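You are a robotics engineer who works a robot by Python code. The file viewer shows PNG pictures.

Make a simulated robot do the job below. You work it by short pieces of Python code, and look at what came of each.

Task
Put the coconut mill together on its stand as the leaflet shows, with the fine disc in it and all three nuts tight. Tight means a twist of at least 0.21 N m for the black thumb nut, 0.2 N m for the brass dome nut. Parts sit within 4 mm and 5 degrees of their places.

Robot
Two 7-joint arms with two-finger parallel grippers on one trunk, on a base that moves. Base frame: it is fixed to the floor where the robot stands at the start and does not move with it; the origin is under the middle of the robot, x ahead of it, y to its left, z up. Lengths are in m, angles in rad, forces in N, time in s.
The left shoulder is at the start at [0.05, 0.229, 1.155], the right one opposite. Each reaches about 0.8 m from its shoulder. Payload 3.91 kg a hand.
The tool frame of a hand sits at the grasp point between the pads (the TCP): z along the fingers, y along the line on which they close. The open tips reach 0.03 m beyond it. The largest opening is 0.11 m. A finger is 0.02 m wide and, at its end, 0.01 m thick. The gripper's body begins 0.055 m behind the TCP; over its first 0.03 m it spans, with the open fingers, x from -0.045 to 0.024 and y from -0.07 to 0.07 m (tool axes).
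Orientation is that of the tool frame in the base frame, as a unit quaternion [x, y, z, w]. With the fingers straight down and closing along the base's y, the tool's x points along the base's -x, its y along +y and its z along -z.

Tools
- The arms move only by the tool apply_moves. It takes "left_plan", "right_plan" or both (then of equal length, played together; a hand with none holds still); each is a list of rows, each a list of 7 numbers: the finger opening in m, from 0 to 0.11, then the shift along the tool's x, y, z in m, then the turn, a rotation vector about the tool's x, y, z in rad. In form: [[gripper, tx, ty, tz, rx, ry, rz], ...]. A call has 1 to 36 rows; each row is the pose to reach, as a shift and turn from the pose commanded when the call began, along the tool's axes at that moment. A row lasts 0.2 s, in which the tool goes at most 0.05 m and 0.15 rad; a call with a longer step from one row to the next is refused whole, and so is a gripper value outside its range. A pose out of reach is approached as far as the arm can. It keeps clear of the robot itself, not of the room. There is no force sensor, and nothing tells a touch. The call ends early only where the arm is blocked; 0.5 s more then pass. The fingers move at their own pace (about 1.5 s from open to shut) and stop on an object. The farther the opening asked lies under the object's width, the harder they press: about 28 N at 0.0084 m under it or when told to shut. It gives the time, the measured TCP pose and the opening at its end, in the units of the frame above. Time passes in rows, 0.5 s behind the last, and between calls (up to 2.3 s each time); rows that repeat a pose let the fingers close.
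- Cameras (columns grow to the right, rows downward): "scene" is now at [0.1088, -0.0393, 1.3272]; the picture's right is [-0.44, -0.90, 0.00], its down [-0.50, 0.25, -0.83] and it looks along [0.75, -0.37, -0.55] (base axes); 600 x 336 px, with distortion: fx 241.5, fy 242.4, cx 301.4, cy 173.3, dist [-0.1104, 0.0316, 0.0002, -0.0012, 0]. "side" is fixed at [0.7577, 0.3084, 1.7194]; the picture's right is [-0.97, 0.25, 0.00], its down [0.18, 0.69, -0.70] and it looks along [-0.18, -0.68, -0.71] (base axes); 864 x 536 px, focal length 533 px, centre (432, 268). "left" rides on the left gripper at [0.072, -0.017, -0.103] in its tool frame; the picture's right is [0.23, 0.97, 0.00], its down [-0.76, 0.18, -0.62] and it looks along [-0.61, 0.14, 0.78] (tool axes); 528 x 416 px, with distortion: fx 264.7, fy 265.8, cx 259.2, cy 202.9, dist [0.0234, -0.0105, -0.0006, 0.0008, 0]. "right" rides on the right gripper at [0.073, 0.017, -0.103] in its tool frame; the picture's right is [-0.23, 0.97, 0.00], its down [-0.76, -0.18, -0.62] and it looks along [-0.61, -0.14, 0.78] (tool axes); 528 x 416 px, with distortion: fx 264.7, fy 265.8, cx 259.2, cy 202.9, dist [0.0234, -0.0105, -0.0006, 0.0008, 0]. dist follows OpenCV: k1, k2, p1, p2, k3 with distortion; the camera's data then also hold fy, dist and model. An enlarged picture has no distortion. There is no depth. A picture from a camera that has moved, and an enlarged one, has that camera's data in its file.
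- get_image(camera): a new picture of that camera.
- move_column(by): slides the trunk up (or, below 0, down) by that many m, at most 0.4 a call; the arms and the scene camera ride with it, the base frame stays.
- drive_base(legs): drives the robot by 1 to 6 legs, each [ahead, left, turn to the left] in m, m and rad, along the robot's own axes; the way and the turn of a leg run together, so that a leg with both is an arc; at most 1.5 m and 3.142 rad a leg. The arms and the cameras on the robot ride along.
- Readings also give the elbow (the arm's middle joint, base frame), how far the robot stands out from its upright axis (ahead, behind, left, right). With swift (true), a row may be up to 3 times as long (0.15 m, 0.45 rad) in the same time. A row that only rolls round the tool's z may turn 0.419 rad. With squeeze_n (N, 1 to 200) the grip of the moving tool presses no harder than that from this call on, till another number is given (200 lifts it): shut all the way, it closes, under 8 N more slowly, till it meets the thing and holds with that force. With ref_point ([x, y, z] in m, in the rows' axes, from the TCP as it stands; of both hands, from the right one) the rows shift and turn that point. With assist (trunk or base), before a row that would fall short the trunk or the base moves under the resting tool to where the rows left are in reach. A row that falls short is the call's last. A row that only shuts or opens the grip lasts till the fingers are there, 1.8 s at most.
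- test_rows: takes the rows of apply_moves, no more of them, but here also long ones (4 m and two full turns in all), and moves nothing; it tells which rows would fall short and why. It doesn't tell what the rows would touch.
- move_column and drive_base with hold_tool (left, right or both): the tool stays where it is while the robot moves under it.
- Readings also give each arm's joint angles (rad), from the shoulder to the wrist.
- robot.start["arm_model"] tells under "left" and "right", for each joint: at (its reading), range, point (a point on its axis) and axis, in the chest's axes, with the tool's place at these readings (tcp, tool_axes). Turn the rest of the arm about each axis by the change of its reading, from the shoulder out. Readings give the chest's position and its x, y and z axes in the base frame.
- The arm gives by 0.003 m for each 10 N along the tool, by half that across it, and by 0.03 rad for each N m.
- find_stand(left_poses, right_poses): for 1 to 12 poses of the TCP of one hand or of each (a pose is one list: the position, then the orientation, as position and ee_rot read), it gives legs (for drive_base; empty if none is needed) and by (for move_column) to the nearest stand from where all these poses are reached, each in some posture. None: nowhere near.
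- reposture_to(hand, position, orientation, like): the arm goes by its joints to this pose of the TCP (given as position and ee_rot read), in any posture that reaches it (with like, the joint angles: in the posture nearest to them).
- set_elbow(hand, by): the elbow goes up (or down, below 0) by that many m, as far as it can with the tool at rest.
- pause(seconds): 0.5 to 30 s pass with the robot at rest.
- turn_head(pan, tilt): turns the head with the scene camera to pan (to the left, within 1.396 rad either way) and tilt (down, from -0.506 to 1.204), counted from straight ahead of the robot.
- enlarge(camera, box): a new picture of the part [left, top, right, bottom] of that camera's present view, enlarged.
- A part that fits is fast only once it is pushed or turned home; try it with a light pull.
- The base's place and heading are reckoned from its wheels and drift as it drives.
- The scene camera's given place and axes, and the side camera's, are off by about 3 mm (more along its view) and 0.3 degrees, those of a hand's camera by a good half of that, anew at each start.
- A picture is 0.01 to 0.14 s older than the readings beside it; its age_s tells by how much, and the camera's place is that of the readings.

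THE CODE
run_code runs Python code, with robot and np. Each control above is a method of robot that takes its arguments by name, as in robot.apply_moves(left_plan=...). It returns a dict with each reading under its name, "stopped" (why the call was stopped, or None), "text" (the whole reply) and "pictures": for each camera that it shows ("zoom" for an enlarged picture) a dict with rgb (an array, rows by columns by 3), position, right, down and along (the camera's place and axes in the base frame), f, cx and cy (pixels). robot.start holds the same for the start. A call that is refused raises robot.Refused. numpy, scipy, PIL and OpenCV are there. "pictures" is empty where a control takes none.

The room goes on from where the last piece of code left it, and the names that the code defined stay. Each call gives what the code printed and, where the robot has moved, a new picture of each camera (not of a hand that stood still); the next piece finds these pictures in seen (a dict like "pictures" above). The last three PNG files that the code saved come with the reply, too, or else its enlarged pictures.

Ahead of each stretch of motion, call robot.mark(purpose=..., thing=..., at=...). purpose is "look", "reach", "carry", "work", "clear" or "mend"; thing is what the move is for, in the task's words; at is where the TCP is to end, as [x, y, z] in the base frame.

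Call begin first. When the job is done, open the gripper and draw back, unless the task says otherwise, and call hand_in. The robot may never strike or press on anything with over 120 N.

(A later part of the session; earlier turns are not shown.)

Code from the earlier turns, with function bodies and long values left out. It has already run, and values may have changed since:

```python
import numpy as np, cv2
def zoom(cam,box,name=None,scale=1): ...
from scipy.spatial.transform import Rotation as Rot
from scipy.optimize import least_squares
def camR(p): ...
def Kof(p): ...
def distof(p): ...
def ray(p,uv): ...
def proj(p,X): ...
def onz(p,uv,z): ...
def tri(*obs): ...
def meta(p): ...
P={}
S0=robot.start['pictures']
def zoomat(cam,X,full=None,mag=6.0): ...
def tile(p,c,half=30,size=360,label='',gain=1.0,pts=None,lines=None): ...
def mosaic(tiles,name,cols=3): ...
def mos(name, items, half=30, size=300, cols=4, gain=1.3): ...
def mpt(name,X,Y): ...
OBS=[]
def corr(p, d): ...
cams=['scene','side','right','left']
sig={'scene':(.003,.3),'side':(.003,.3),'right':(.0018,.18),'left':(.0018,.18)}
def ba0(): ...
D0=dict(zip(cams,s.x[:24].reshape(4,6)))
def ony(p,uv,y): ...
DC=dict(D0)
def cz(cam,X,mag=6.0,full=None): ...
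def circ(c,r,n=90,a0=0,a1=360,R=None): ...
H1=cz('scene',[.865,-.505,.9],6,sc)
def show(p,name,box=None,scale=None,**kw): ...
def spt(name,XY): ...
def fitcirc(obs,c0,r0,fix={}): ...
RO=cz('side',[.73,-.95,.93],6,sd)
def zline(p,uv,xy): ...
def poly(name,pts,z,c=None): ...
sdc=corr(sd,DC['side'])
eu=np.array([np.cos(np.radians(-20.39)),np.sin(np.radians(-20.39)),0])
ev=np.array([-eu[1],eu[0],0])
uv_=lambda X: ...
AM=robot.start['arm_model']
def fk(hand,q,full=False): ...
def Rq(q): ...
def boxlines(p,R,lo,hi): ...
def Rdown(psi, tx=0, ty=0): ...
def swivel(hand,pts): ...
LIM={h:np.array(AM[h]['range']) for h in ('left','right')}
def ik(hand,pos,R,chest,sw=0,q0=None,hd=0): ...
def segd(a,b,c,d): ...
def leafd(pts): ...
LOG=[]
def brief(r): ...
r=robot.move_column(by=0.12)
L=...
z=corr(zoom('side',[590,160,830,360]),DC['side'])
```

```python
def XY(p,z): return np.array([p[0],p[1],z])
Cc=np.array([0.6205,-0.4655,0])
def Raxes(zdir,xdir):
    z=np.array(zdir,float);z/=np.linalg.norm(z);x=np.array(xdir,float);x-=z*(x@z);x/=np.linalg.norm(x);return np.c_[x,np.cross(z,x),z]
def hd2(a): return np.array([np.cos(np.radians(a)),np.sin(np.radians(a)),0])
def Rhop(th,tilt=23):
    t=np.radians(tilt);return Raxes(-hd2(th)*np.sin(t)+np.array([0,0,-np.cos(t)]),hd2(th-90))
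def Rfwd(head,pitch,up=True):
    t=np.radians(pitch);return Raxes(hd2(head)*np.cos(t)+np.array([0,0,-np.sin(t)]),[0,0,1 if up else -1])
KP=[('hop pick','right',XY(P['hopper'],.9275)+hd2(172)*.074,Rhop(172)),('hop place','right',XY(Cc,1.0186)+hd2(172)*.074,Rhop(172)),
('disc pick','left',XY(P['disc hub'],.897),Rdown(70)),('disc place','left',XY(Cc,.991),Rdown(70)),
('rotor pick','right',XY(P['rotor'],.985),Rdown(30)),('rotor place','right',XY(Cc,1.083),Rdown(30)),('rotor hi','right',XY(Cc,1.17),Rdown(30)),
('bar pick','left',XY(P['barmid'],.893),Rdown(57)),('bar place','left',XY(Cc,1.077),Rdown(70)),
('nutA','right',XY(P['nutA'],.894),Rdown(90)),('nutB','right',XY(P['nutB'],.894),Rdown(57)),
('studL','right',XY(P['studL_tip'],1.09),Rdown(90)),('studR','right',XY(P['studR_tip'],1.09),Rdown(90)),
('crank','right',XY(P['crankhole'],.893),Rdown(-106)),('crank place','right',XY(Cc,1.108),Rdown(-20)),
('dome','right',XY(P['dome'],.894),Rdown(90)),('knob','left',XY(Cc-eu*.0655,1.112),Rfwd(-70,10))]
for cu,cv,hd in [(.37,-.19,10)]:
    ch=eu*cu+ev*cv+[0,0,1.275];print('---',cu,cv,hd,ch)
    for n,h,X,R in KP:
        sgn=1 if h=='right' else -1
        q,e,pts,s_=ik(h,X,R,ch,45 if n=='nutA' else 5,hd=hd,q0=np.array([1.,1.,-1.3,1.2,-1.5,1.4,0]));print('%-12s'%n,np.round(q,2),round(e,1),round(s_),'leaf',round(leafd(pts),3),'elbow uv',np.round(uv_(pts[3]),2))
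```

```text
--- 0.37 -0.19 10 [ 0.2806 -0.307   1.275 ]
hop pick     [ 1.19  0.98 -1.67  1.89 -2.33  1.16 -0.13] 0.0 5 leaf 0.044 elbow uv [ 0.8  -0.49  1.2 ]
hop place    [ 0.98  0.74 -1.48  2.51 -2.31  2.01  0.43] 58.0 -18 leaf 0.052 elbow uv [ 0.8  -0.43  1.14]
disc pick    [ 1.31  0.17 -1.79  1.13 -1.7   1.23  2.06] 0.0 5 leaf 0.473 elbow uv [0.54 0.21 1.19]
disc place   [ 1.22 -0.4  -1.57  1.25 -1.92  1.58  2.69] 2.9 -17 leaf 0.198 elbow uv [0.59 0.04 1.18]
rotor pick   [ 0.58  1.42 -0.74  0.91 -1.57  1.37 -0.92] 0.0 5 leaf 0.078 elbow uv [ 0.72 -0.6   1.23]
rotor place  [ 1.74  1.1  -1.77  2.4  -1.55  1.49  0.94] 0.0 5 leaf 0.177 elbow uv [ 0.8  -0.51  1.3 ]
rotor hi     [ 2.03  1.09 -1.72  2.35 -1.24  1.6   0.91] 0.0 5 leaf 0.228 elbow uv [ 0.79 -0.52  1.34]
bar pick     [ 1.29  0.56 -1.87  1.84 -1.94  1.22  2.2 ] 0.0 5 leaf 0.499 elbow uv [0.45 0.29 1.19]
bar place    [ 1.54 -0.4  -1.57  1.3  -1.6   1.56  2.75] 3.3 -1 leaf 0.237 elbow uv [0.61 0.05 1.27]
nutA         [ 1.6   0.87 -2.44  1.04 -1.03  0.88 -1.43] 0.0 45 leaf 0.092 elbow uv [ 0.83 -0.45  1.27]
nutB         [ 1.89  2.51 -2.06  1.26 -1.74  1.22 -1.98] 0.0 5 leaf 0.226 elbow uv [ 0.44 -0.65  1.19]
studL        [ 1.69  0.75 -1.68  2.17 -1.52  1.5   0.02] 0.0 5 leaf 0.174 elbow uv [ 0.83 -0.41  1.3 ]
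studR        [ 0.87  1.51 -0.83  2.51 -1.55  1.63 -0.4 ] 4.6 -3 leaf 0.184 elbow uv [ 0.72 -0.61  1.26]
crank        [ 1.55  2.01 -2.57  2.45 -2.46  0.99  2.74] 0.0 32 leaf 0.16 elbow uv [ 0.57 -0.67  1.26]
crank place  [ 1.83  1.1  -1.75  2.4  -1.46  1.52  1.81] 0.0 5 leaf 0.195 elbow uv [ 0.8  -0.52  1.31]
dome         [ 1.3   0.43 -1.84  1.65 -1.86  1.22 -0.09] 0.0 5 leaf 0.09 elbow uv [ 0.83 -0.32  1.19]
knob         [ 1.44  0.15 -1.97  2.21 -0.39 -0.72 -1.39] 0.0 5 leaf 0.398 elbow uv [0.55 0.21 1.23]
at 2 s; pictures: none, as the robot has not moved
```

```python
KPd={k[0]:k for k in KP}
def ev_stand(cu,cv,hd,zc=1.275):
    ch=eu*cu+ev*cv+[0,0,zc];o={}
    for n in ['disc place','bar place','rotor pick','nutA','nutB','studR','crank']:
        _,h,X,R=KPd[n]
        q,e,pts,s_=ik(h,X,R,ch,50 if n=='nutA' else 5,hd=hd,q0=np.array([1.,1.,-1.3,1.2,-1.5,1.4,0]));o[n]=(q,e,pts,s_)
    print('u%.3f v%.2f h%3d | Lj2 %.2f %.2f| rotor j4 %.2f e%.0f| nutA j4 %.2f e%.0f leaf %.3f sw%.0f| nutB j2 %.2f j4 %.2f| studR j4 %.2f e%.0f| crank j4 %.2f j3 %.2f'%(cu,cv,hd,o['disc place'][0][1],o['bar place'][0][1],o['rotor pick'][0][3],o['rotor pick'][1],o['nutA'][0][3],o['nutA'][1],leafd(o['nutA'][2]),o['nutA'][3],o['nutB'][0][1],o['nutB'][0][3],o['studR'][0][3],o['studR'][1],o['crank'][0][3],o['crank'][0][2]))
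for hd in (0,-5,-10):
    for cu in (.37,.385):
        for cv in (-.1,-.15,-.2,-.25): ev_stand(cu,cv,hd)
```

```text
u0.370 v-0.10 h  0 | Lj2 -0.40 -0.40| rotor j4 0.13 e11| nutA j4 0.75 e0 leaf 0.070 sw50| nutB j2 1.62 j4 0.74| studR j4 2.44 e0| crank j4 2.28 j3 -2.54
u0.370 v-0.15 h  0 | Lj2 -0.37 -0.35| rotor j4 0.50 e0| nutA j4 0.78 e0 leaf 0.074 sw50| nutB j2 2.23 j4 1.12| studR j4 2.43 e0| crank j4 2.37 j3 -2.57
u0.370 v-0.20 h  0 | Lj2 -0.21 -0.19| rotor j4 0.79 e0| nutA j4 0.76 e0 leaf 0.074 sw50| nutB j2 2.32 j4 1.39| studR j4 2.39 e0| crank j4 2.42 j3 -2.57
u0.370 v-0.25 h  0 | Lj2 -0.06 -0.04| rotor j4 0.96 e0| nutA j4 0.70 e0 leaf 0.070 sw50| nutB j2 2.38 j4 1.61| studR j4 2.32 e0| crank j4 2.43 j3 -0.77
u0.385 v-0.10 h  0 | Lj2 -0.40 -0.40| rotor j4 0.13 e2| nutA j4 0.89 e0 leaf 0.081 sw50| nutB j2 1.64 j4 0.78| studR j4 2.49 e0| crank j4 2.31 j3 -2.53
u0.385 v-0.15 h  0 | Lj2 -0.35 -0.33| rotor j4 0.69 e0| nutA j4 0.91 e0 leaf 0.085 sw50| nutB j2 2.27 j4 1.14| studR j4 2.49 e0| crank j4 2.40 j3 -2.57
u0.385 v-0.20 h  0 | Lj2 -0.20 -0.18| rotor j4 0.91 e0| nutA j4 0.90 e0 leaf 0.086 sw50| nutB j2 2.36 j4 1.41| studR j4 2.44 e0| crank j4 2.45 j3 -2.57
u0.385 v-0.25 h  0 | Lj2 -0.04 -0.02| rotor j4 1.06 e0| nutA j4 0.84 e0 leaf 0.084 sw50| nutB j2 2.43 j4 1.63| studR j4 2.37 e0| crank j4 2.47 j3 -0.74
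u0.370 v-0.10 h -5 | Lj2 -0.40 -0.40| rotor j4 0.13 e18| nutA j4 0.55 e0 leaf 0.055 sw50| nutB j2 1.67 j4 0.78| studR j4 2.38 e0| crank j4 2.27 j3 -2.57
u0.370 v-0.15 h -5 | Lj2 -0.27 -0.25| rotor j4 0.16 e0| nutA j4 0.58 e0 leaf 0.057 sw50| nutB j2 2.13 j4 1.14| studR j4 2.36 e0| crank j4 2.34 j3 -2.57
u0.370 v-0.20 h -5 | Lj2 -0.11 -0.09| rotor j4 0.66 e0| nutA j4 0.54 e0 leaf 0.055 sw50| nutB j2 2.21 j4 1.40| studR j4 2.32 e0| crank j4 2.38 j3 -0.31
u0.370 v-0.25 h -5 | Lj2 0.04 0.07| rotor j4 0.84 e0| nutA j4 0.42 e0 leaf 0.046 sw50| nutB j2 2.26 j4 1.62| studR j4 2.24 e0| crank j4 2.39 j3 -1.36
u0.385 v-0.10 h -5 | Lj2 -0.40 -0.40| rotor j4 0.13 e8| nutA j4 0.73 e0 leaf 0.069 sw50| nutB j2 2.05 j4 0.82| studR j4 2.43 e0| crank j4 2.30 j3 -2.57
u0.385 v-0.15 h -5 | Lj2 -0.26 -0.24| rotor j4 0.55 e0| nutA j4 0.75 e0 leaf 0.072 sw50| nutB j2 2.16 j4 1.17| studR j4 2.42 e0| crank j4 2.37 j3 -2.57
u0.385 v-0.20 h -5 | Lj2 -0.10 -0.08| rotor j4 0.81 e0| nutA j4 0.73 e0 leaf 0.071 sw50| nutB j2 2.25 j4 1.43| studR j4 2.37 e0| crank j4 2.42 j3 -0.23
u0.385 v-0.25 h -5 | Lj2 0.06 0.08| rotor j4 0.97 e0| nutA j4 0.65 e0 leaf 0.066 sw50| nutB j2 2.30 j4 1.65| studR j4 2.29 e0| crank j4 2.42 j3 -1.35
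u0.370 v-0.10 h-10 | Lj2 -0.33 -0.31| rotor j4 0.13 e26| nutA j4 0.13 e3 leaf 0.039 sw50| nutB j2 1.60 j4 0.80| studR j4 2.31 e0| crank j4 2.24 j3 -2.57
u0.370 v-0.15 h-10 | Lj2 -0.17 -0.15| rotor j4 0.13 e9| nutA j4 0.13 e2 leaf 0.027 sw50| nutB j2 2.02 j4 1.15| studR j4 2.29 e0| crank j4 2.30 j3 -0.09
u0.370 v-0.20 h-10 | Lj2 -0.01 0.01| rotor j4 0.44 e0| nutA j4 0.13 e4 leaf 0.021 sw50| nutB j2 2.09 j4 1.41| studR j4 2.24 e0| crank j4 2.34 j3 -0.95
u0.370 v-0.25 h-10 | Lj2 0.15 0.17| rotor j4 0.69 e0| nutA j4 0.13 e9 leaf 0.020 sw49| nutB j2 2.13 j4 1.62| studR j4 2.16 e0| crank j4 2.34 j3 -1.67
u0.385 v-0.10 h-10 | Lj2 -0.32 -0.30| rotor j4 0.13 e17| nutA j4 0.51 e0 leaf 0.051 sw50| nutB j2 1.67 j4 0.85| studR j4 2.36 e0| crank j4 2.27 j3 -2.57
u0.385 v-0.15 h-10 | Lj2 -0.16 -0.14| rotor j4 0.24 e0| nutA j4 0.52 e0 leaf 0.053 sw50| nutB j2 2.06 j4 1.18| studR j4 2.35 e0| crank j4 2.34 j3 0.00
u0.385 v-0.20 h-10 | Lj2 -0.00 0.02| rotor j4 0.66 e0| nutA j4 0.47 e0 leaf 0.049 sw50| nutB j2 2.13 j4 1.44| studR j4 2.29 e0| crank j4 2.38 j3 -0.85
u0.385 v-0.25 h-10 | Lj2 0.16 0.18| rotor j4 0.84 e0| nutA j4 0.27 e0 leaf 0.033 sw50| nutB j2 2.18 j4 1.65| studR j4 2.21 e0| crank j4 2.38 j3 -1.68
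at 2 s; pictures: none, as the robot has not moved
```

```python
robot.mark(purpose='reach',thing='hopper',at=[0.685,-0.362,1.32])
r=robot.drive_base(legs=[[0.268,-0.355,0.0]]);LOG.append(r);print(r['text'])
```

```text
time_s: 6.0
left_position: [0.6833, -0.3569, 1.3197]
left_ee_rot: [-0.002, 1.0, 0.0, 0.0]
left_gripper_width: 0.11
left_joint angles: [2.023, 0.175, -1.4, 1.382, -1.161, 1.88, -1.831]
left_elbow: [0.5933, -0.0868, 1.409]
right_position: [0.5726, -0.7228, 1.3697]
right_ee_rot: [-0.003, 1.0, 0.001, 0.0]
right_gripper_width: 0.1101
right_joint angles: [0.014, 2.066, 0.609, 1.808, -0.885, 1.97, -2.606]
right_elbow: [0.3311, -0.8488, 1.4323]
trunk travel left (down, up): [-0.494, 0.009]
robot x, y, heading: [0.2662, -0.3515, 0.001]
stands out: [0.462, 0.295, 0.326, 0.568]
chest position: [0.2648, -0.3527, 1.2732]
chest axes: [[1.0, 0.0032, -0.0003], [-0.0032, 1.0, 0.0002], [0.0003, -0.0002, 1.0]]
head pan, tilt: [-0.459, 0.588]
at 6 s; pictures: scene, right, left, side
```

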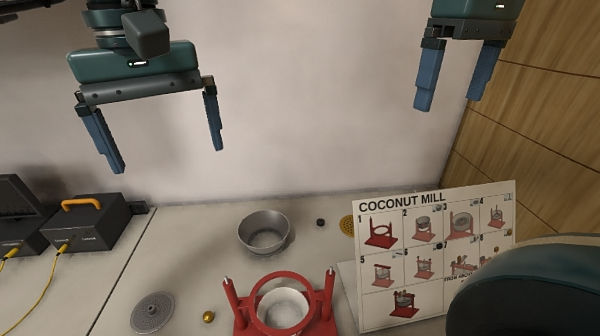

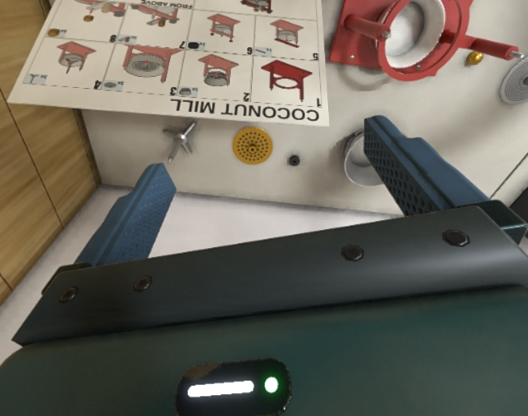

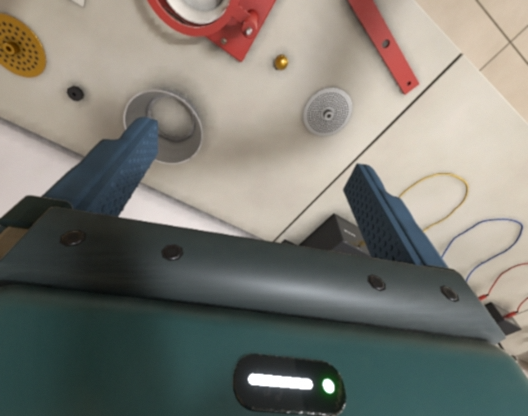

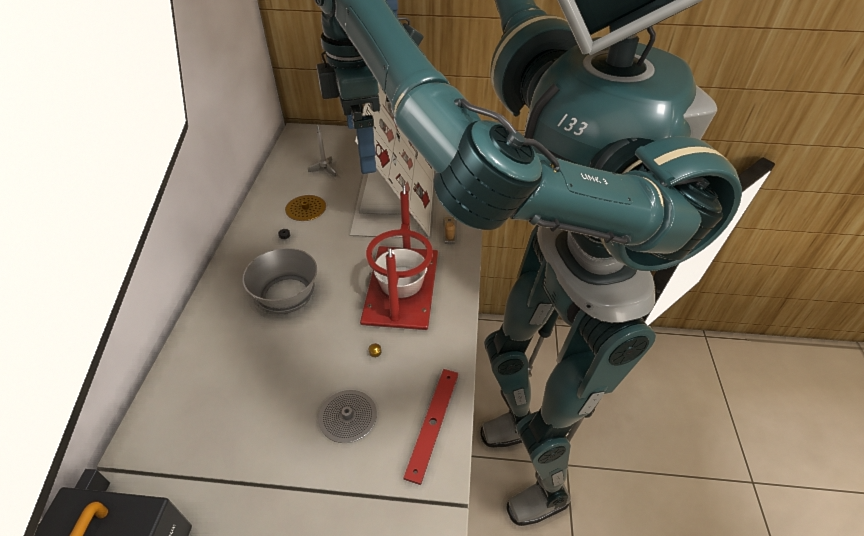

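```python
robot.mark(purpose='look',thing='stand',at=[0.683,-0.357,1.32])
r=robot.turn_head(pan=-0.3,tilt=1.0);LOG.append(r);brief(r)
F={c:robot.get_image(camera=c)['pictures'][c] for c in ('scene','left','right')}
def land(cam,ns,name,half=40,W=lambda X:X):
    it=[]
    for n in ns:
        z=cz(cam,W(P[n]),6,F[cam]);it.append((cam+'|'+n,z,proj(z,W(P[n]))))
    mos(name,it,half=half)
land('scene',['studL_tip','studR_tip','scr_fl','scr_fr','barL','barmid','barR','disc hub','nutA','crankhole','scr_bl','leaf TL'],'a.png')
land('left',['studL_tip','scr_bl','barL','barmid','disc hub','nutA'],'b.png',60)
land('right',['studL_tip','studR_tip','nutA','rotor','leaf TL','leaf TR','disc hub'],'c.png',60)
```

```text
t 7.3 stopped None
left [ 0.6831 -0.3568  1.3198] [-0.002  1.     0.     0.   ] 0.11 [ 2.023  0.175 -1.4    1.382 -1.161  1.88  -1.831] elb [ 0.5933 -0.0868  1.409 ]
right [ 0.5724 -0.7227  1.3699] [-0.003  1.     0.001  0.   ] 0.1101 [ 0.014  2.066  0.609  1.808 -0.885  1.97  -2.606] elb [ 0.3311 -0.8488  1.4323]
chest [0.2646, -0.3526, 1.2732] [0.2663, -0.3517, 0.001] [-0.494, 0.009]
at 7 s; pictures: scene, side, a.png, b.png, c.png
```

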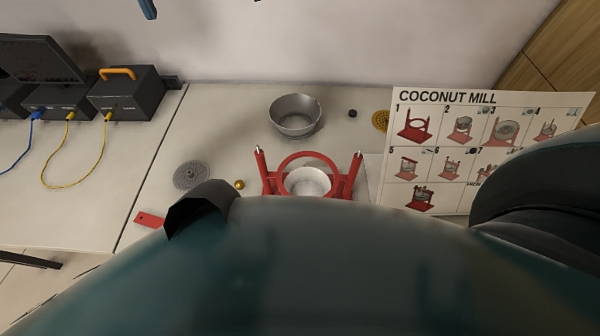

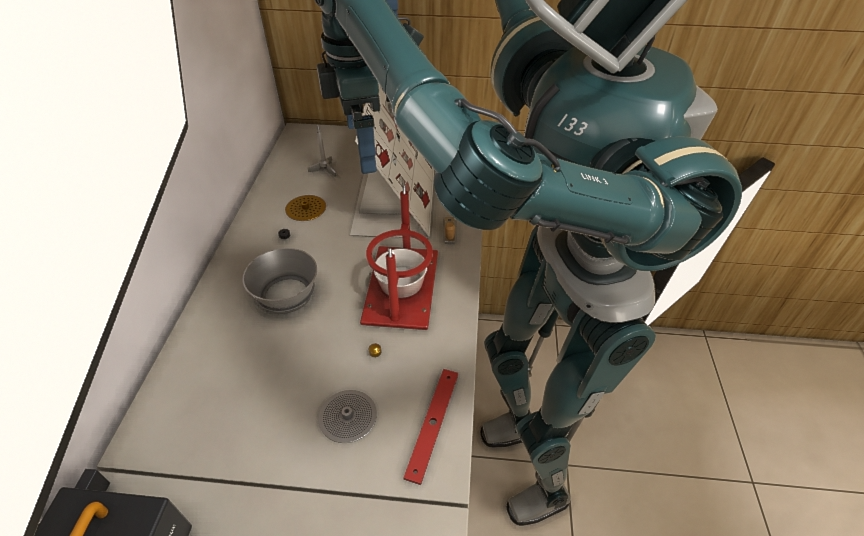

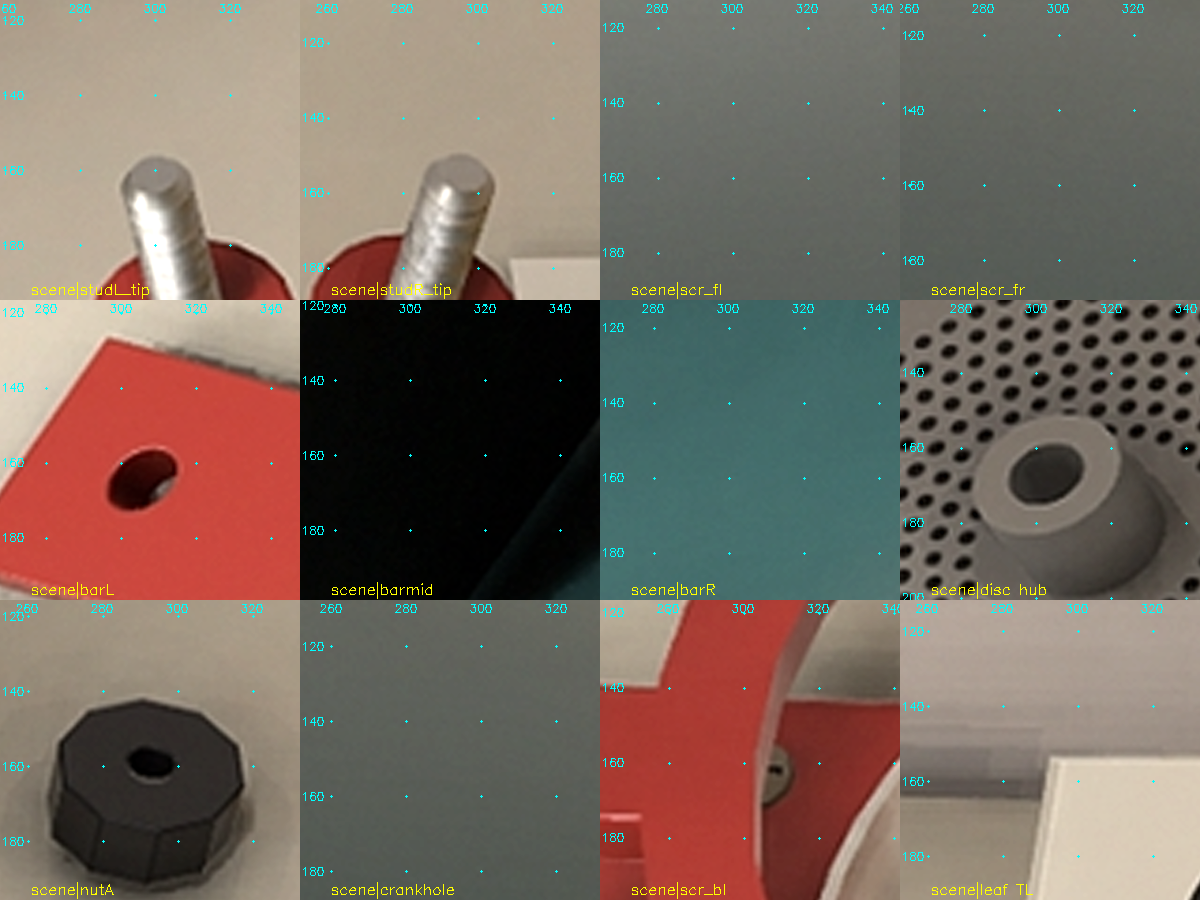

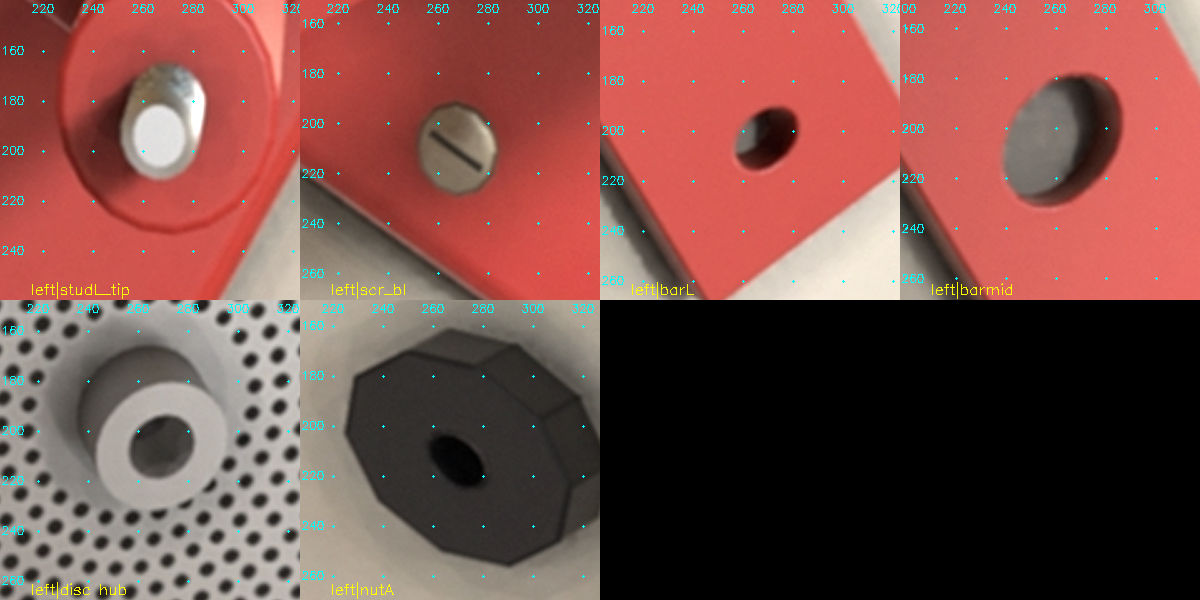

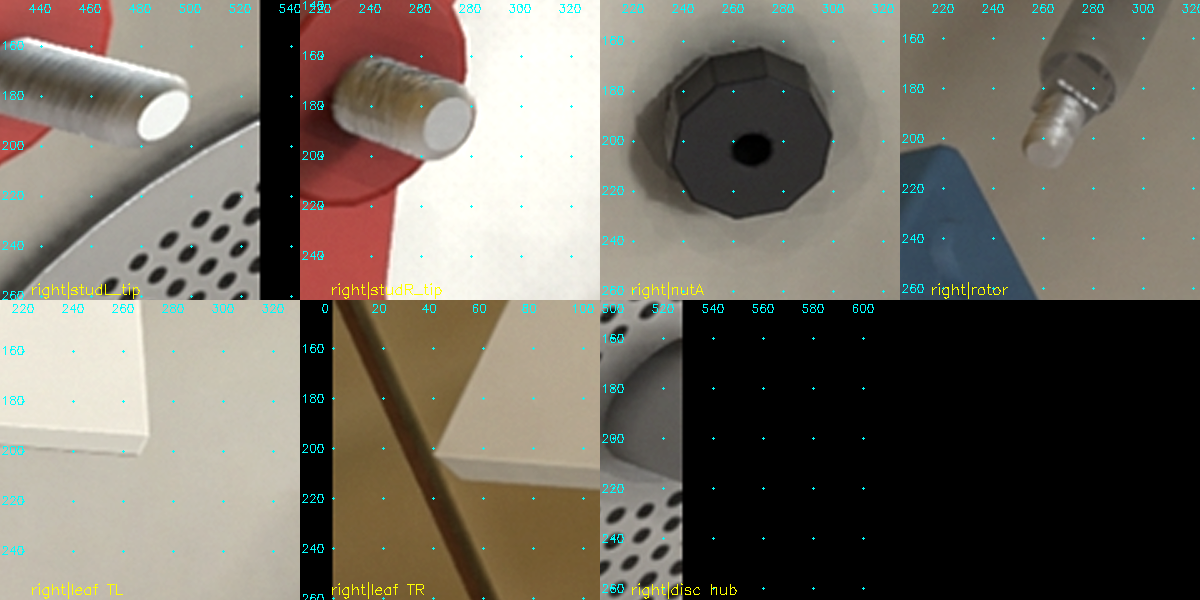

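```python
# observations: (cam, shot id, station, point, raw picture meta, uv)
def uncorr(p,d):
    R2=camR(p);R=Rot.from_rotvec(d[3:]).as_matrix()@R2
    q=meta(p);q['position']=p['position']-R.T@d[:3];q['right'],q['down'],q['along']=R;return q
O2=[(c,c+'0',0,n,p,uv) for c,n,p,uv in OBS]
def addobs(name,pts,shot):
    for X,Y in pts:
        l,p,uv=mpt(name,X,Y);c,n=l.split('|');O2.append((c,c+str(shot),1,n,uncorr(p,DC[c]),uv))
addobs('a.png',[(156,175),(462,174),(142,479),(1046,473),(151,763),(1051,758)],1)
addobs('b.png',[(158,136),(457,150),(767,138),(1063,141),(161,447),(457,461)],1)
addobs('c.png',[(162,116),(447,122),(752,149),(1039,152),(148,436),(434,457)],1)
# extra start-station points
for n,obs in [('leaf TL',None),('leaf TR',None)]:
    for c in ('scene','side'):
        p=corr(S0[c],D0[c]);q=meta(S0[c]);q=dict(q,f=q['f']*4,fy=q.get('fy',q['f'])*4,cx=0,cy=0,dist=np.zeros(5))
        O2.append((c,c+'0',0,n,q,proj(corr(q,D0[c]),P[n])))
O2.append(('side','side0',0,'rotor',uncorr(RO,D0['side']),np.array([300,80])+(np.array([230,132])+.5)/(850/370)-.5))
def move_pic(p,R,t):
    q=dict(p);q['position']=R@p['position']+t
    q['right'],q['down'],q['along']=camR(p)@R.T;return q
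def fastproj(p,X):
    c=np.array([p['right'],p['down'],p['along']])@(X-p['position'])
    return np.array([p['cx']+p['f']*c[0]/c[2],p['cy']+p.get('fy',p['f'])*c[1]/c[2]])
P0={k:v.copy() for k,v in P.items()}
EQZ=[('studL_tip','studR_tip'),('scr_fl','scr_fr'),('scr_fl','scr_bl'),('barL','barR'),('barL','barmid'),('nutA','nutB'),('barL','crankhole')]
def ba(extra=None):
    ns=sorted({o[3] for o in O2});shots=sorted({o[1] for o in O2 if o[0]!='side'})
    nS=len(shots)
    def un(x): return x[:24].reshape(4,6),x[24:27],x[27:27+6*nS].reshape(-1,6),x[27+6*nS:].reshape(-1,3)
    def res(x):
        D,dr,N,X=un(x);r=[];Rd=Rot.from_euler('z',dr[2]).as_matrix();td=np.r_[dr[:2],0]+Cc-Rd@Cc
        for c,s,stn,n,p,uv in O2:
            d=D[cams.index(c)]+(N[shots.index(s)] if c!='side' else 0)
            q=corr(p,d)
            if stn==0:q=move_pic(q,Rd,td)
            r+=list((fastproj(q,X[ns.index(n)])-uv)/(0.7 if c in('scene','side') else 1.0))
        for i,c in enumerate(cams):
            r+=list(D[i,:3]/(sig[c][0]*np.array([1,1,1.5])))+list(D[i,3:]/np.radians(sig[c][1]))
        r+=list((N/np.array([.0007]*3+[.001]*3)).ravel())+list(dr/[.01,.01,.01])
        g=lambda n:X[ns.index(n)]
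        for a_,b_ in EQZ: r.append((g(a_)[2]-g(b_)[2])/.0001)
        r.append((np.linalg.norm(g('studL_tip')-g('studR_tip'))-np.linalg.norm(g('barL')-g('barR')))/.0001)
        return np.array(r)
    x0=np.r_[np.concatenate([DC[c] for c in cams]),np.zeros(3+6*nS),np.concatenate([P[n] for n in ns])]
    s=least_squares(res,x0,x_scale=1e-3,max_nfev=15)
    D,dr,N,X=un(s.x)
    return dict(D=dict(zip(cams,D)),dr=dr,N=dict(zip(shots,N)),X=dict(zip(ns,X)),res=s.fun[:2*len(O2)].reshape(-1,2))
B=ba()
def pb(B):
    for c in cams: print(c,B['D'][c][:3]*1000,np.degrees(B['D'][c][3:]))
    print('drift',B['dr']*1000)
    for s in B['N']: print(s,np.round(B['N'][s]*1000,2))
    for n in B['X']: print(n,B['X'][n],np.round((B['X'][n]-P[n])*1000,1))
    for o,r_ in zip(O2,B['res']):
        if np.abs(r_).max()>1: print('res',o[1],o[3],np.round(r_,1))
pb(B)
```

```text
scene [1.3897 2.3773 3.2132] [-0.2384 -0.0722  0.4068]
side [ 2.04    1.0284 -2.9709] [0.124  0.0552 0.1017]
right [-0.1766  1.182   1.6148] [-0.0229 -0.0919 -0.0579]
left [ 0.0986  0.3236 -2.2629] [ 0.0482 -0.047   0.1061]
drift [-2.0858  0.9103  3.66  ]
left0 [ 0.07  0.42 -0.04 -0.5   0.06  0.15]
left1 [-0.05 -0.37 -0.11  0.59 -0.14  0.04]
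right0 [-0.15  0.04 -0.08 -0.06 -0.15 -0.25]
right1 [ 0.13  0.14  0.18  0.02 -0.01  0.15]
scene0 [ 0.16  0.18  0.   -0.3  -0.14  0.42]
scene1 [-0.08 -0.05  0.07  0.15  0.09 -0.16]
barL [ 0.6848 -0.0548  0.8688] [-3.   0.8 -1. ]
barR [ 0.5839 -0.213   0.8688] [-2.7  0.1 -1. ]
barmid [ 0.6344 -0.1339  0.8688] [-2.8  0.5 -1. ]
crankhole [ 0.4584 -0.6473  0.8688] [-1.4 -1.5 -1.2]
disc hub [ 0.7773 -0.1856  0.8789] [-2.3  0.8 -1. ]
leaf TL [ 0.6637 -0.6469  1.1258] [-1.  -0.4 -0.2]
leaf TR [ 0.5406 -1.049   1.1255] [ 0.1 -2.6 -0.4]
nutA [ 0.8551 -0.6956  0.8758] [-0.1 -0.6 -1.1]
nutB [ 0.3225 -1.0046  0.8758] [-0.5 -2.9 -1.1]
rotor [ 0.7297 -0.9514  0.9977] [ 0.2 -2.6 -1.2]
scr_bl [ 0.6964 -0.4198  0.8743] [-1.7 -0.  -1. ]
scr_fl [ 0.5895 -0.3804  0.8743] [-2.1 -0.3 -1. ]
scr_fr [ 0.5411 -0.5117  0.8743] [-1.7 -0.7 -1. ]
studL_tip [ 0.6511 -0.3779  1.0656] [-2.2 -0.2 -0.7]
studR_tip [ 0.5862 -0.5539  1.0656] [-1.8 -0.8 -0.7]
at 7 s; pictures: none, as the robot has not moved
```

```python
ns=[n for n in B['X'] if n not in('rotor',)]
A_=np.array([P0[n] for n in ns]);B_=np.array([B['X'][n] for n in ns])
Rr_,_=Rot.align_vectors(B_-B_.mean(0),A_-A_.mean(0));sc_=np.sqrt(((B_-B_.mean(0))**2).sum()/((A_-A_.mean(0))**2).sum())
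o2n=lambda X:sc_*Rr_.apply(np.array(X)-A_.mean(0))+B_.mean(0)
print(sc_,Rr_.as_rotvec())
for n in P0: P[n]=B['X'][n] if n in B['X'] else o2n(P0[n])
DC=dict(B['D']);DR=B['dr'].copy();ZT=0.861
Cc0=Cc.copy()
def fixpic(cam,p):
    q=corr(p,DC[cam])
    if cam=='side':
        Rd=Rot.from_euler('z',DR[2]).as_matrix();q=move_pic(q,Rd,np.r_[DR[:2],0]+Cc0-Rd@Cc0)
    return q
def grab(cam): return robot.get_image(camera=cam)['pictures'][cam]
def cz(cam,X,mag=6.0,full=None):
    full=full if full is not None else grab(cam)
    p=fixpic(cam,full);u,v=proj(p,X);H,W=p['rgb'].shape[:2];w,h=W/mag/2,H/mag/2
    u=min(max(u,w),W-w); v=min(max(v,h),H-h)
    return fixpic(cam,zoom(cam,[int(round(u-w)),int(round(v-h)),int(round(u+w)),int(round(v+h))]))
MID=(P['studL_tip']+P['studR_tip'])/2
ev=P['studL_tip']-P['studR_tip'];ev[2]=0;ev/=np.linalg.norm(ev);eu=np.array([ev[1],-ev[0],0]);HV=np.degrees(np.arctan2(ev[1],ev[0]))
print('MID',MID,HV,'hopper',P['hopper'])
last=LOG[-1]
def chest(r): 
    A=np.array(r['chest axes']).T;u,s,vt=np.linalg.svd(A);return np.array(r['chest position']),u@vt
def fkw(h,r):
    c,Rc=chest(r);p,R=fk(h,r[h+'_joint angles']);return c+Rc@p,Rc@R
CMD={};GRIP={'left':.11,'right':.11}
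for h in ('left','right'):
    Rc=Rot.from_euler('z',0.0033).as_matrix();m=AM[h];R0=np.array(m['tool_axes']).T;u,s_,vt=np.linalg.svd(R0)
    CMD[h]=[np.array([0.2658,-0.3526,1.2737])+Rc@np.array(m['tcp']),Rc@u@vt];print(h,CMD[h][0],last[h+'_position'])
def traj(h,keys,smooth=0.5,v0=0.2,w0=0.65):
    # keys: dicts p,R,g,v,w,t(hold/min time)
    p,R=CMD[h];g=GRIP[h];dt=0.01
    Ps=[p.copy()];q=Rot.from_matrix(R).as_quat();Qs=[q];Gs=[g]
    for k in keys:
        p1=np.array(k.get('p',p),float);R1=k.get('R',R);g=k.get('g',g)
        rv=Rot.from_matrix(R.T@R1).as_rotvec() if 'rv' not in k else np.array(k['rv'],float)
        T=max(np.linalg.norm(p1-p)/k.get('v',v0),np.linalg.norm(rv)/k.get('w',w0),k.get('t',dt));n=int(np.ceil(T/dt))
        f=np.arange(1,n+1)/n
        Rs=Rot.from_matrix(R)*Rot.from_rotvec(f[:,None]*rv)
        for ff,qq in zip(f,Rs.as_quat()):
            if qq@Qs[-1]<0:qq=-qq
            Ps.append(p+(p1-p)*ff);Qs.append(qq);Gs.append(g)
        p=p1;R=Rs[-1].as_matrix()
    m=max(1,int(smooth/dt));A=np.c_[Ps,Qs];A=np.vstack([np.repeat(A[:1],m-1,0),A,np.repeat(A[-1:],m-1,0)])
    cs=np.vstack([np.zeros(7),np.cumsum(A,0)]);A=(cs[m:]-cs[:-m])/m
    N=int(np.ceil((len(A)-1)*dt/0.2-1e-9));idx=np.round(np.arange(1,N+1)/N*(len(A)-1)).astype(int)
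    return [(A[i,:3],Rot.from_quat(A[i,3:]).as_matrix(),Gs[min(len(Gs)-1,max(1,i-m//2))]) for i in idx]
def rows_of(h,tr):
    p0,R0=CMD[h]
    return [[float(g)]+[float(x) for x in R0.T@(p-p0)]+[float(x) for x in Rot.from_matrix(R0.T@R).as_rotvec()] for p,R,g in tr]
def test(**kw):
    a={h+'_plan':rows_of(h,traj(h,k)[:36]) for h,k in kw.items()}
    n=max(len(v) for v in a.values())
    for k in a: a[k]+=[a[k][-1]]*(n-len(a[k]))
    print(n,'rows:',robot.test_rows(**a)['text'])
HIST=[]
def report(r,hs):
    for h in hs:
        p,R=CMD[h];pf,Rf=fkw(h,r)
        print(h,'t',r['time_s'],'pos',np.array(r[h+'_position']),'read-cmd mm',np.round((np.array(r[h+'_position'])-p)*1000,1),'fk-cmd',np.round((pf-p)*1000,1),
          'rot mrad',np.round(Rot.from_matrix(Rq(r[h+'_ee_rot'])@R.T).as_rotvec()*1000,1),'fkrot',np.round(Rot.from_matrix(Rf@R.T).as_rotvec()*1000,1),'\n   grip',r[h+'_gripper_width'],'q',np.array(r[h+'_joint angles']),'elbow',np.array(r[h+'_elbow']),'chest',np.array(r['chest position']))
def play(trs,quiet=False,**opt):
    global last
    n=max(len(t) for t in trs.values())
    trs={h:t+[t[-1]]*(n-len(t)) for h,t in trs.items()}
    for i in range(0,n,36):
        a={h+'_plan':rows_of(h,t[i:i+36]) for h,t in trs.items()}
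        r=robot.apply_moves(**a,**opt);last=r;LOG.append(r)
        for h,t in trs.items():
            p,R,g=t[i:i+36][-1];CMD[h]=[p.copy(),R.copy()];GRIP[h]=g;HIST.append((h,p.copy(),R.copy(),r))
        if r['stopped']:
            print('STOPPED',r['text']);report(r,trs);raise RuntimeError('stopped')
    if not quiet: report(r,trs)
    return r
def go(smooth=0.5,opt={},quiet=False,**kw): return play({h:traj(h,k,smooth) for h,k in kw.items()},quiet,**opt)
def grip(h,g,quiet=False,**opt): return play({h:[(CMD[h][0],CMD[h][1],g)]},quiet,**opt)
TH=125;t_=np.radians(23);RH=Raxes(-hd2(TH)*np.sin(t_)+np.array([0,0,-np.cos(t_)]),hd2(TH+90))
GH=P['hopper']+hd2(TH)*.0741
GP=XY(MID,P['hopper'][2]+0.091)+hd2(TH)*.0741
print(GH,GP)
test(left=[dict(p=GH-RH[:,2]*.14,R=RH,g=.04),dict(p=GH),dict(p=XY(GH,1.15)),dict(p=XY(GP,1.15)),dict(p=GP)])
for X in (GH,GP):
    q,e,pts,s_=ik('left',X,RH,np.array([0.2658,-0.3526,1.2737]),5,q0=np.array([1.,.3,-1.3,1.2,-1.5,1.4,0]));print(np.round(q,2),e,pts[3],pts[5],segd(pts[3],pts[5],P['studL_tip'],P['studL_tip']-[0,0,.1]))
```

```text
1.0027628266080442 [ 0.     -0.0004  0.0036]
MID [ 0.6187 -0.4659  1.0656] 69.77559548713354 hopper [ 0.864  -0.5075  0.9267]
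left [ 0.6823 -0.3569  1.3198] [0.6831, -0.3568, 1.3198]
right [ 0.5725 -0.7224  1.3692] [0.5724, -0.7227, 1.3699]
[ 0.8215 -0.4468  0.9267] [ 0.5762 -0.4052  1.0177]
29 rows: every row is in reach
[ 1.33 -0.03 -1.8   0.96 -1.68  0.85 -1.48] 4.978361087479607e-10 [ 0.6152 -0.1522  1.1962] [ 0.7789 -0.386   1.1016] 0.1163553351065326
[ 1.52  0.26 -1.82  2.17 -2.12  1.17 -0.49] 7.274901231362575e-10 [ 0.6196 -0.0626  1.2527] [ 0.5336 -0.3444  1.1926] 0.1762394746851253
at 7 s; pictures: scene, side
```

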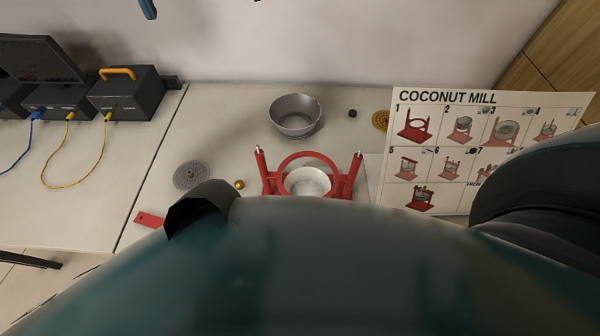

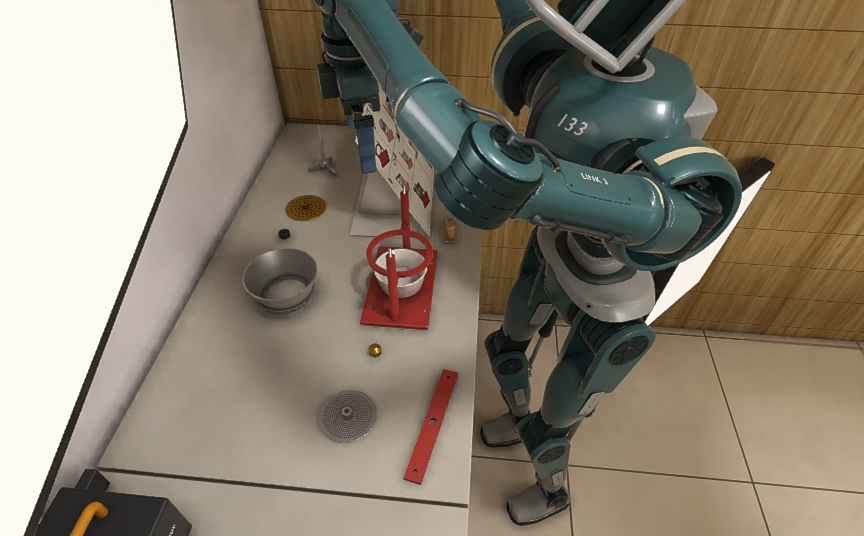

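```python
s_a=min(1100/340,850/280)
for q in [(200,325),(250,465),(845,330),(775,470)]:
    uv=(np.array(q)+.5)/s_a-.5+[130,30];d=ray(H1,uv);t=np.linspace(.7,1.1,4000)[:,None];X=H1['position']+t*d
    f=np.linalg.norm(X[:,:2]-[0.8649,-0.5077],axis=1)-(0.0756-(0.9275-X[:,2])*np.tan(np.radians(23)));i=f.argmin();print(q,X[i,2].round(4),round(f[i]*1000,2))
robot.mark(purpose='reach',thing='hopper',at=GH.tolist())
r=go(left=[dict(p=GH-RH[:,2]*.15,R=RH,g=.036),dict(p=GH-RH[:,2]*.05,v=.15)])
```

```text
(200, 325) 0.921 -0.41
(250, 465) 0.8856 3.12
(845, 330) 0.925 -0.25
(775, 470) 0.889 2.27
left t 10.3 pos [ 0.8108 -0.4308  0.9732] read-cmd mm [0.5 0.  0.5] fk-cmd [-0.7  0.8 -0.5] rot mrad [1.8 1.  3. ] fkrot [0.6 1.1 2.7] 
   grip 0.0359 q [ 1.41   0.079 -1.751  1.169 -1.719  0.937 -1.386] elbow [ 0.622  -0.1179  1.2227] chest [ 0.2646 -0.3525  1.2729]
at 10 s; pictures: scene, left, side
```

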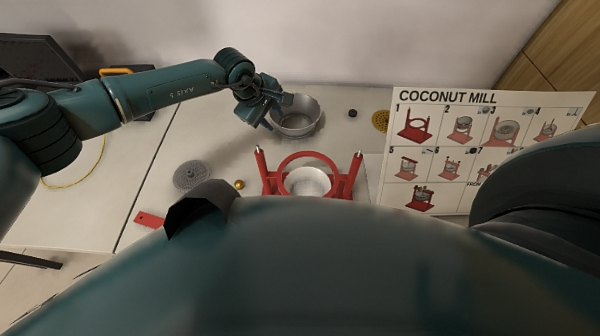

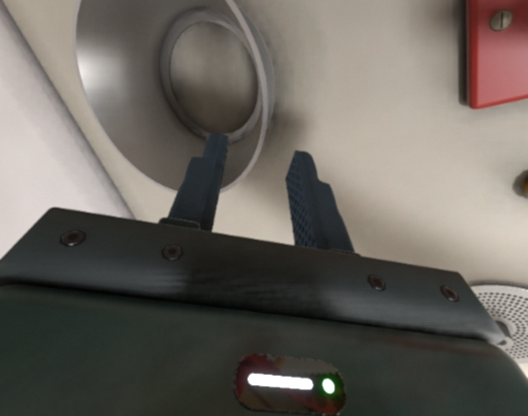

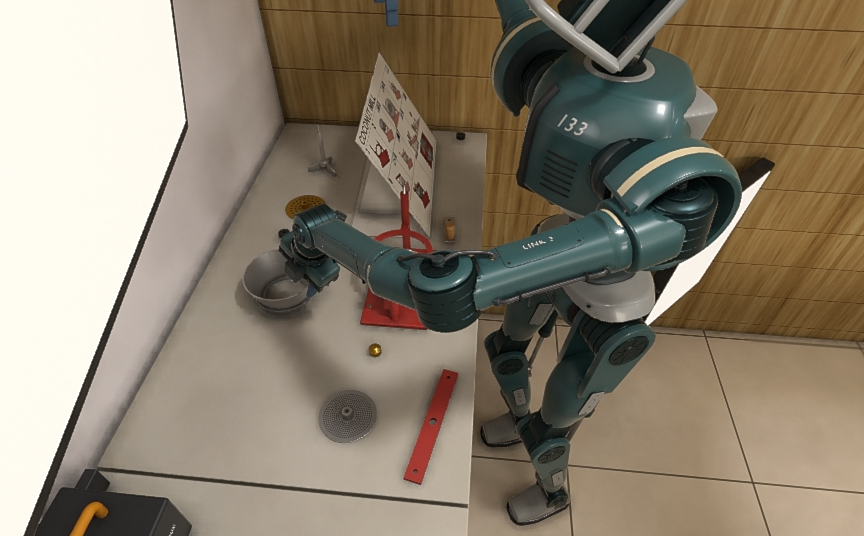

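```python
hp=P['hopper']
def hoplines(c,R=np.eye(3)):
    return [circ(c+R@[0,0,dz],r_,R=R) for dz,r_ in [(0,.0757),(0,.0727),(-.0465,.0623),(-.0622,.0436),(-.0655,.0556)]]
z1=cz('left',hp+[0,0,-.03],1.6);show(z1,'a.png',lines=[proj(z1,l) for l in hoplines(hp)],gain=1.4,grid=False)
z2=cz('scene',hp+[0,0,-.03]);show(z2,'b.png',box=[110,30,490,310],gain=1.4,grid=False)
show(H1,'c.png',box=[170,100,430,250],gain=1.4,grid=False)
```

```text
at 10 s; pictures: a.png, b.png, c.png
```

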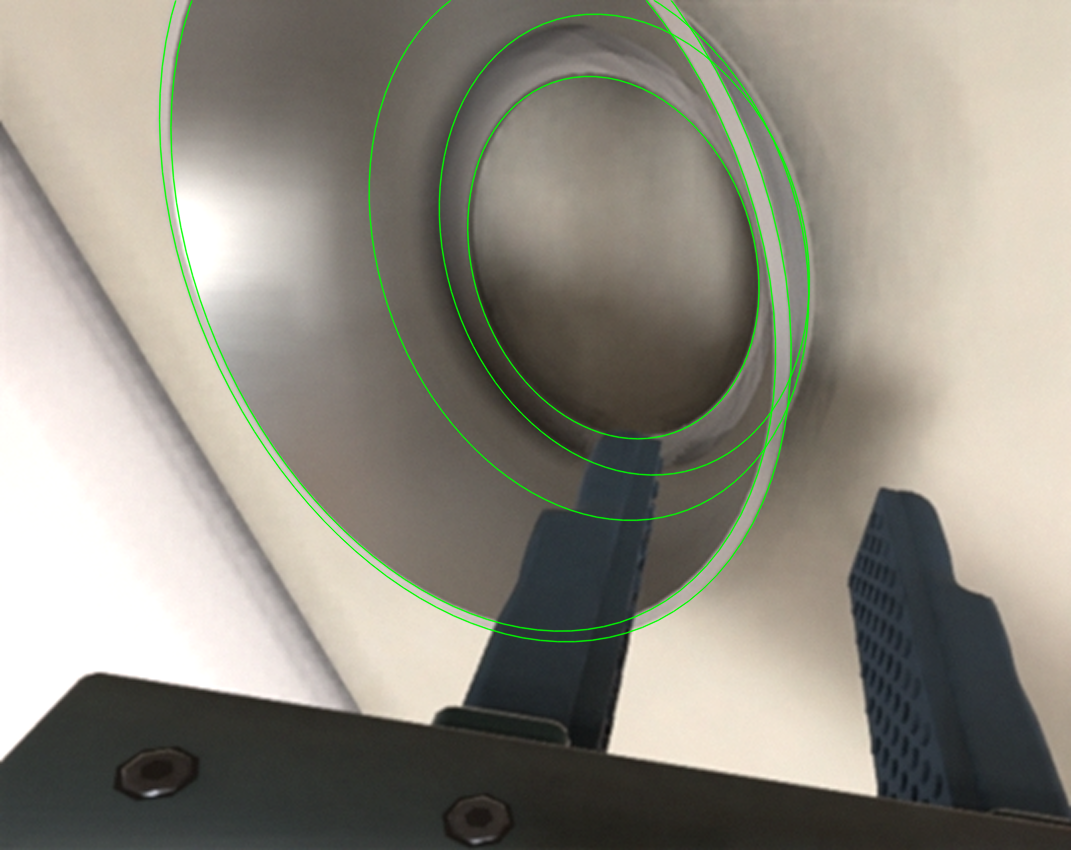

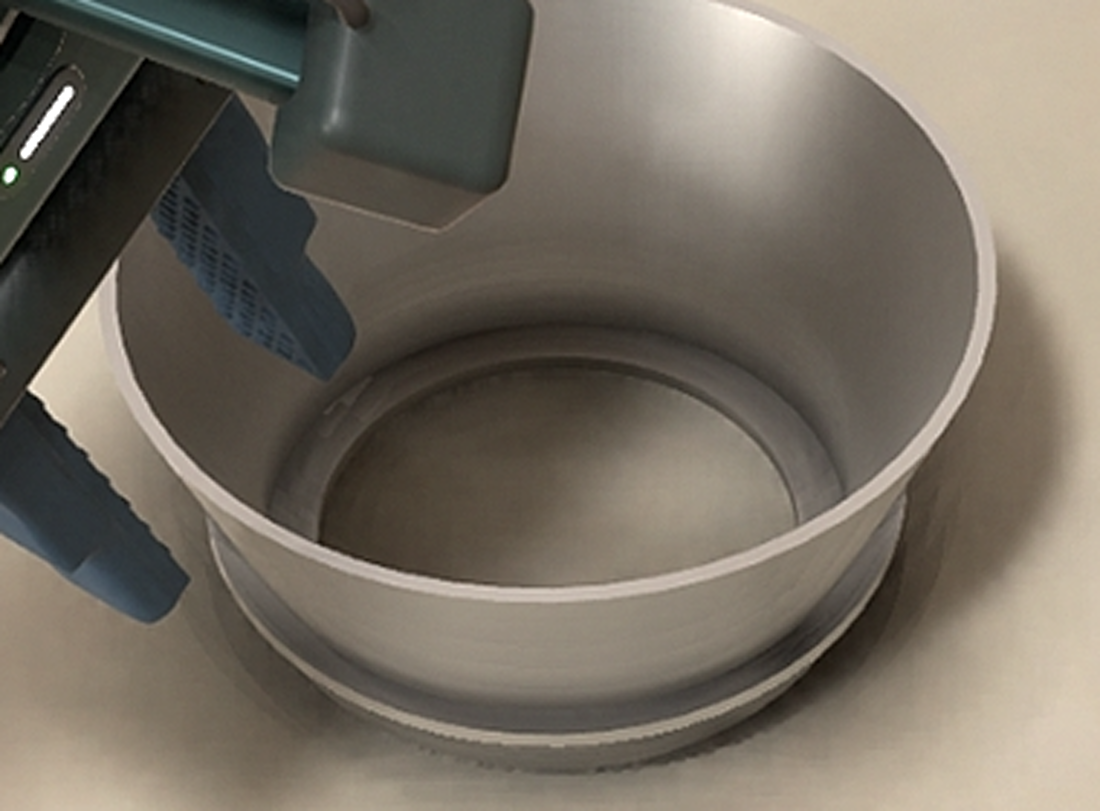

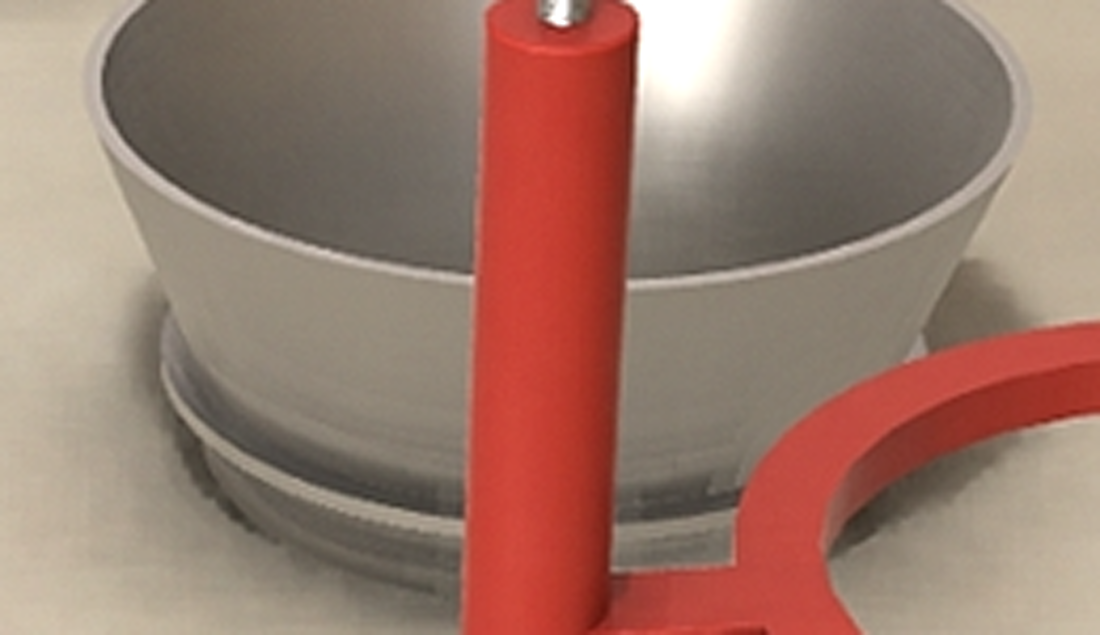

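```python
for q in [(115,178),(145,250),(175,320),(1003,182),(965,260),(927,332)]:
    d=ray(*spt('c.png',q));t=np.linspace(.7,1.1,4000)[:,None];X=H1['position']+t*d
    f=np.linalg.norm(X[:,:2]-[0.8649,-0.5077],axis=1)-(0.0756-(0.9275-X[:,2])*np.tan(np.radians(20)));i=f.argmin();print(q,X[i,2].round(4),round(f[i]*1000,2))
print(fitcirc([spt('b.png',[(550,703),(400,680),(720,672)])],[hp[0],hp[1],.88],.056,{'x':hp[0],'y':hp[1],'z':hp[2]-.0465}))
print(fitcirc([spt('b.png',[(550,733),(400,712),(720,700),(208,520),(905,505)])],[hp[0],hp[1],.88],.056,{'x':hp[0],'y':hp[1]}))
print(fitcirc([spt('b.png',[(560,771),(400,738),(720,738)])],[hp[0],hp[1],.88],.056,{'x':hp[0],'y':hp[1],'z':ZT}))
print(fitcirc([spt('b.png',[(550,601),(101,300),(996,280),(250,530),(850,525),(880,75)])],hp,.0756,{'z':hp[2]}))
```

```text
(115, 178) 0.9163 -0.34
(145, 250) 0.9033 -0.51
(175, 320) 0.8904 -0.81
(1003, 182) 0.9209 0.11
(965, 260) 0.9067 0.4
(927, 332) 0.8932 0.23
(array([ 0.864 , -0.5075,  0.8802,  0.0572]), array([-1.,  0.,  1.]))
(array([ 0.864 , -0.5075,  0.8797,  0.063 ]), array([-0.3,  0.4, -0.1, -1.3,  1.3]))
(array([ 0.864 , -0.5075,  0.861 ,  0.0555]), array([-0.2, -1.3,  1.5]))
(array([ 0.8623, -0.5078,  0.9267,  0.0755]), array([-1.7,  0.3, -0.2,  0.2,  1.5, -0.4]))
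at 10 s; pictures: none, as the robot has not moved
```

```python
t_=np.radians(21);RH=Raxes(-hd2(TH)*np.sin(t_)+np.array([0,0,-np.cos(t_)]),hd2(TH+90))
r=go(left=[dict(p=GH+RH[:,2]*.002,R=RH,v=.08,g=.03)],smooth=.4)
r=grip('left',0.0)
```

```text
left t 11.7 pos [ 0.8236 -0.4468  0.9252] read-cmd mm [1.7 0.6 0.4] fk-cmd [-0.7  0.2 -0.5] rot mrad [-0.1 -2.   3.3] fkrot [-1.3 -1.7  2. ] 
   grip 0.0298 q [ 1.312 -0.059 -1.761  0.908 -1.695  0.909 -1.515] elbow [ 0.6086 -0.1623  1.191 ] chest [ 0.2646 -0.3525  1.2729]
left t 12.5 pos [ 0.8229 -0.4485  0.9261] read-cmd mm [ 1.  -1.1  1.3] fk-cmd [-0.3 -1.   1.3] rot mrad [-4.2 -8.6 -1.9] fkrot [-3.2 -8.3 -2.2] 
   grip 0.0022 q [ 1.314 -0.058 -1.763  0.915 -1.7    0.904 -1.511] elbow [ 0.6086 -0.1623  1.191 ] chest [ 0.2652 -0.3525  1.2736]
at 13 s; pictures: scene, left, side
```

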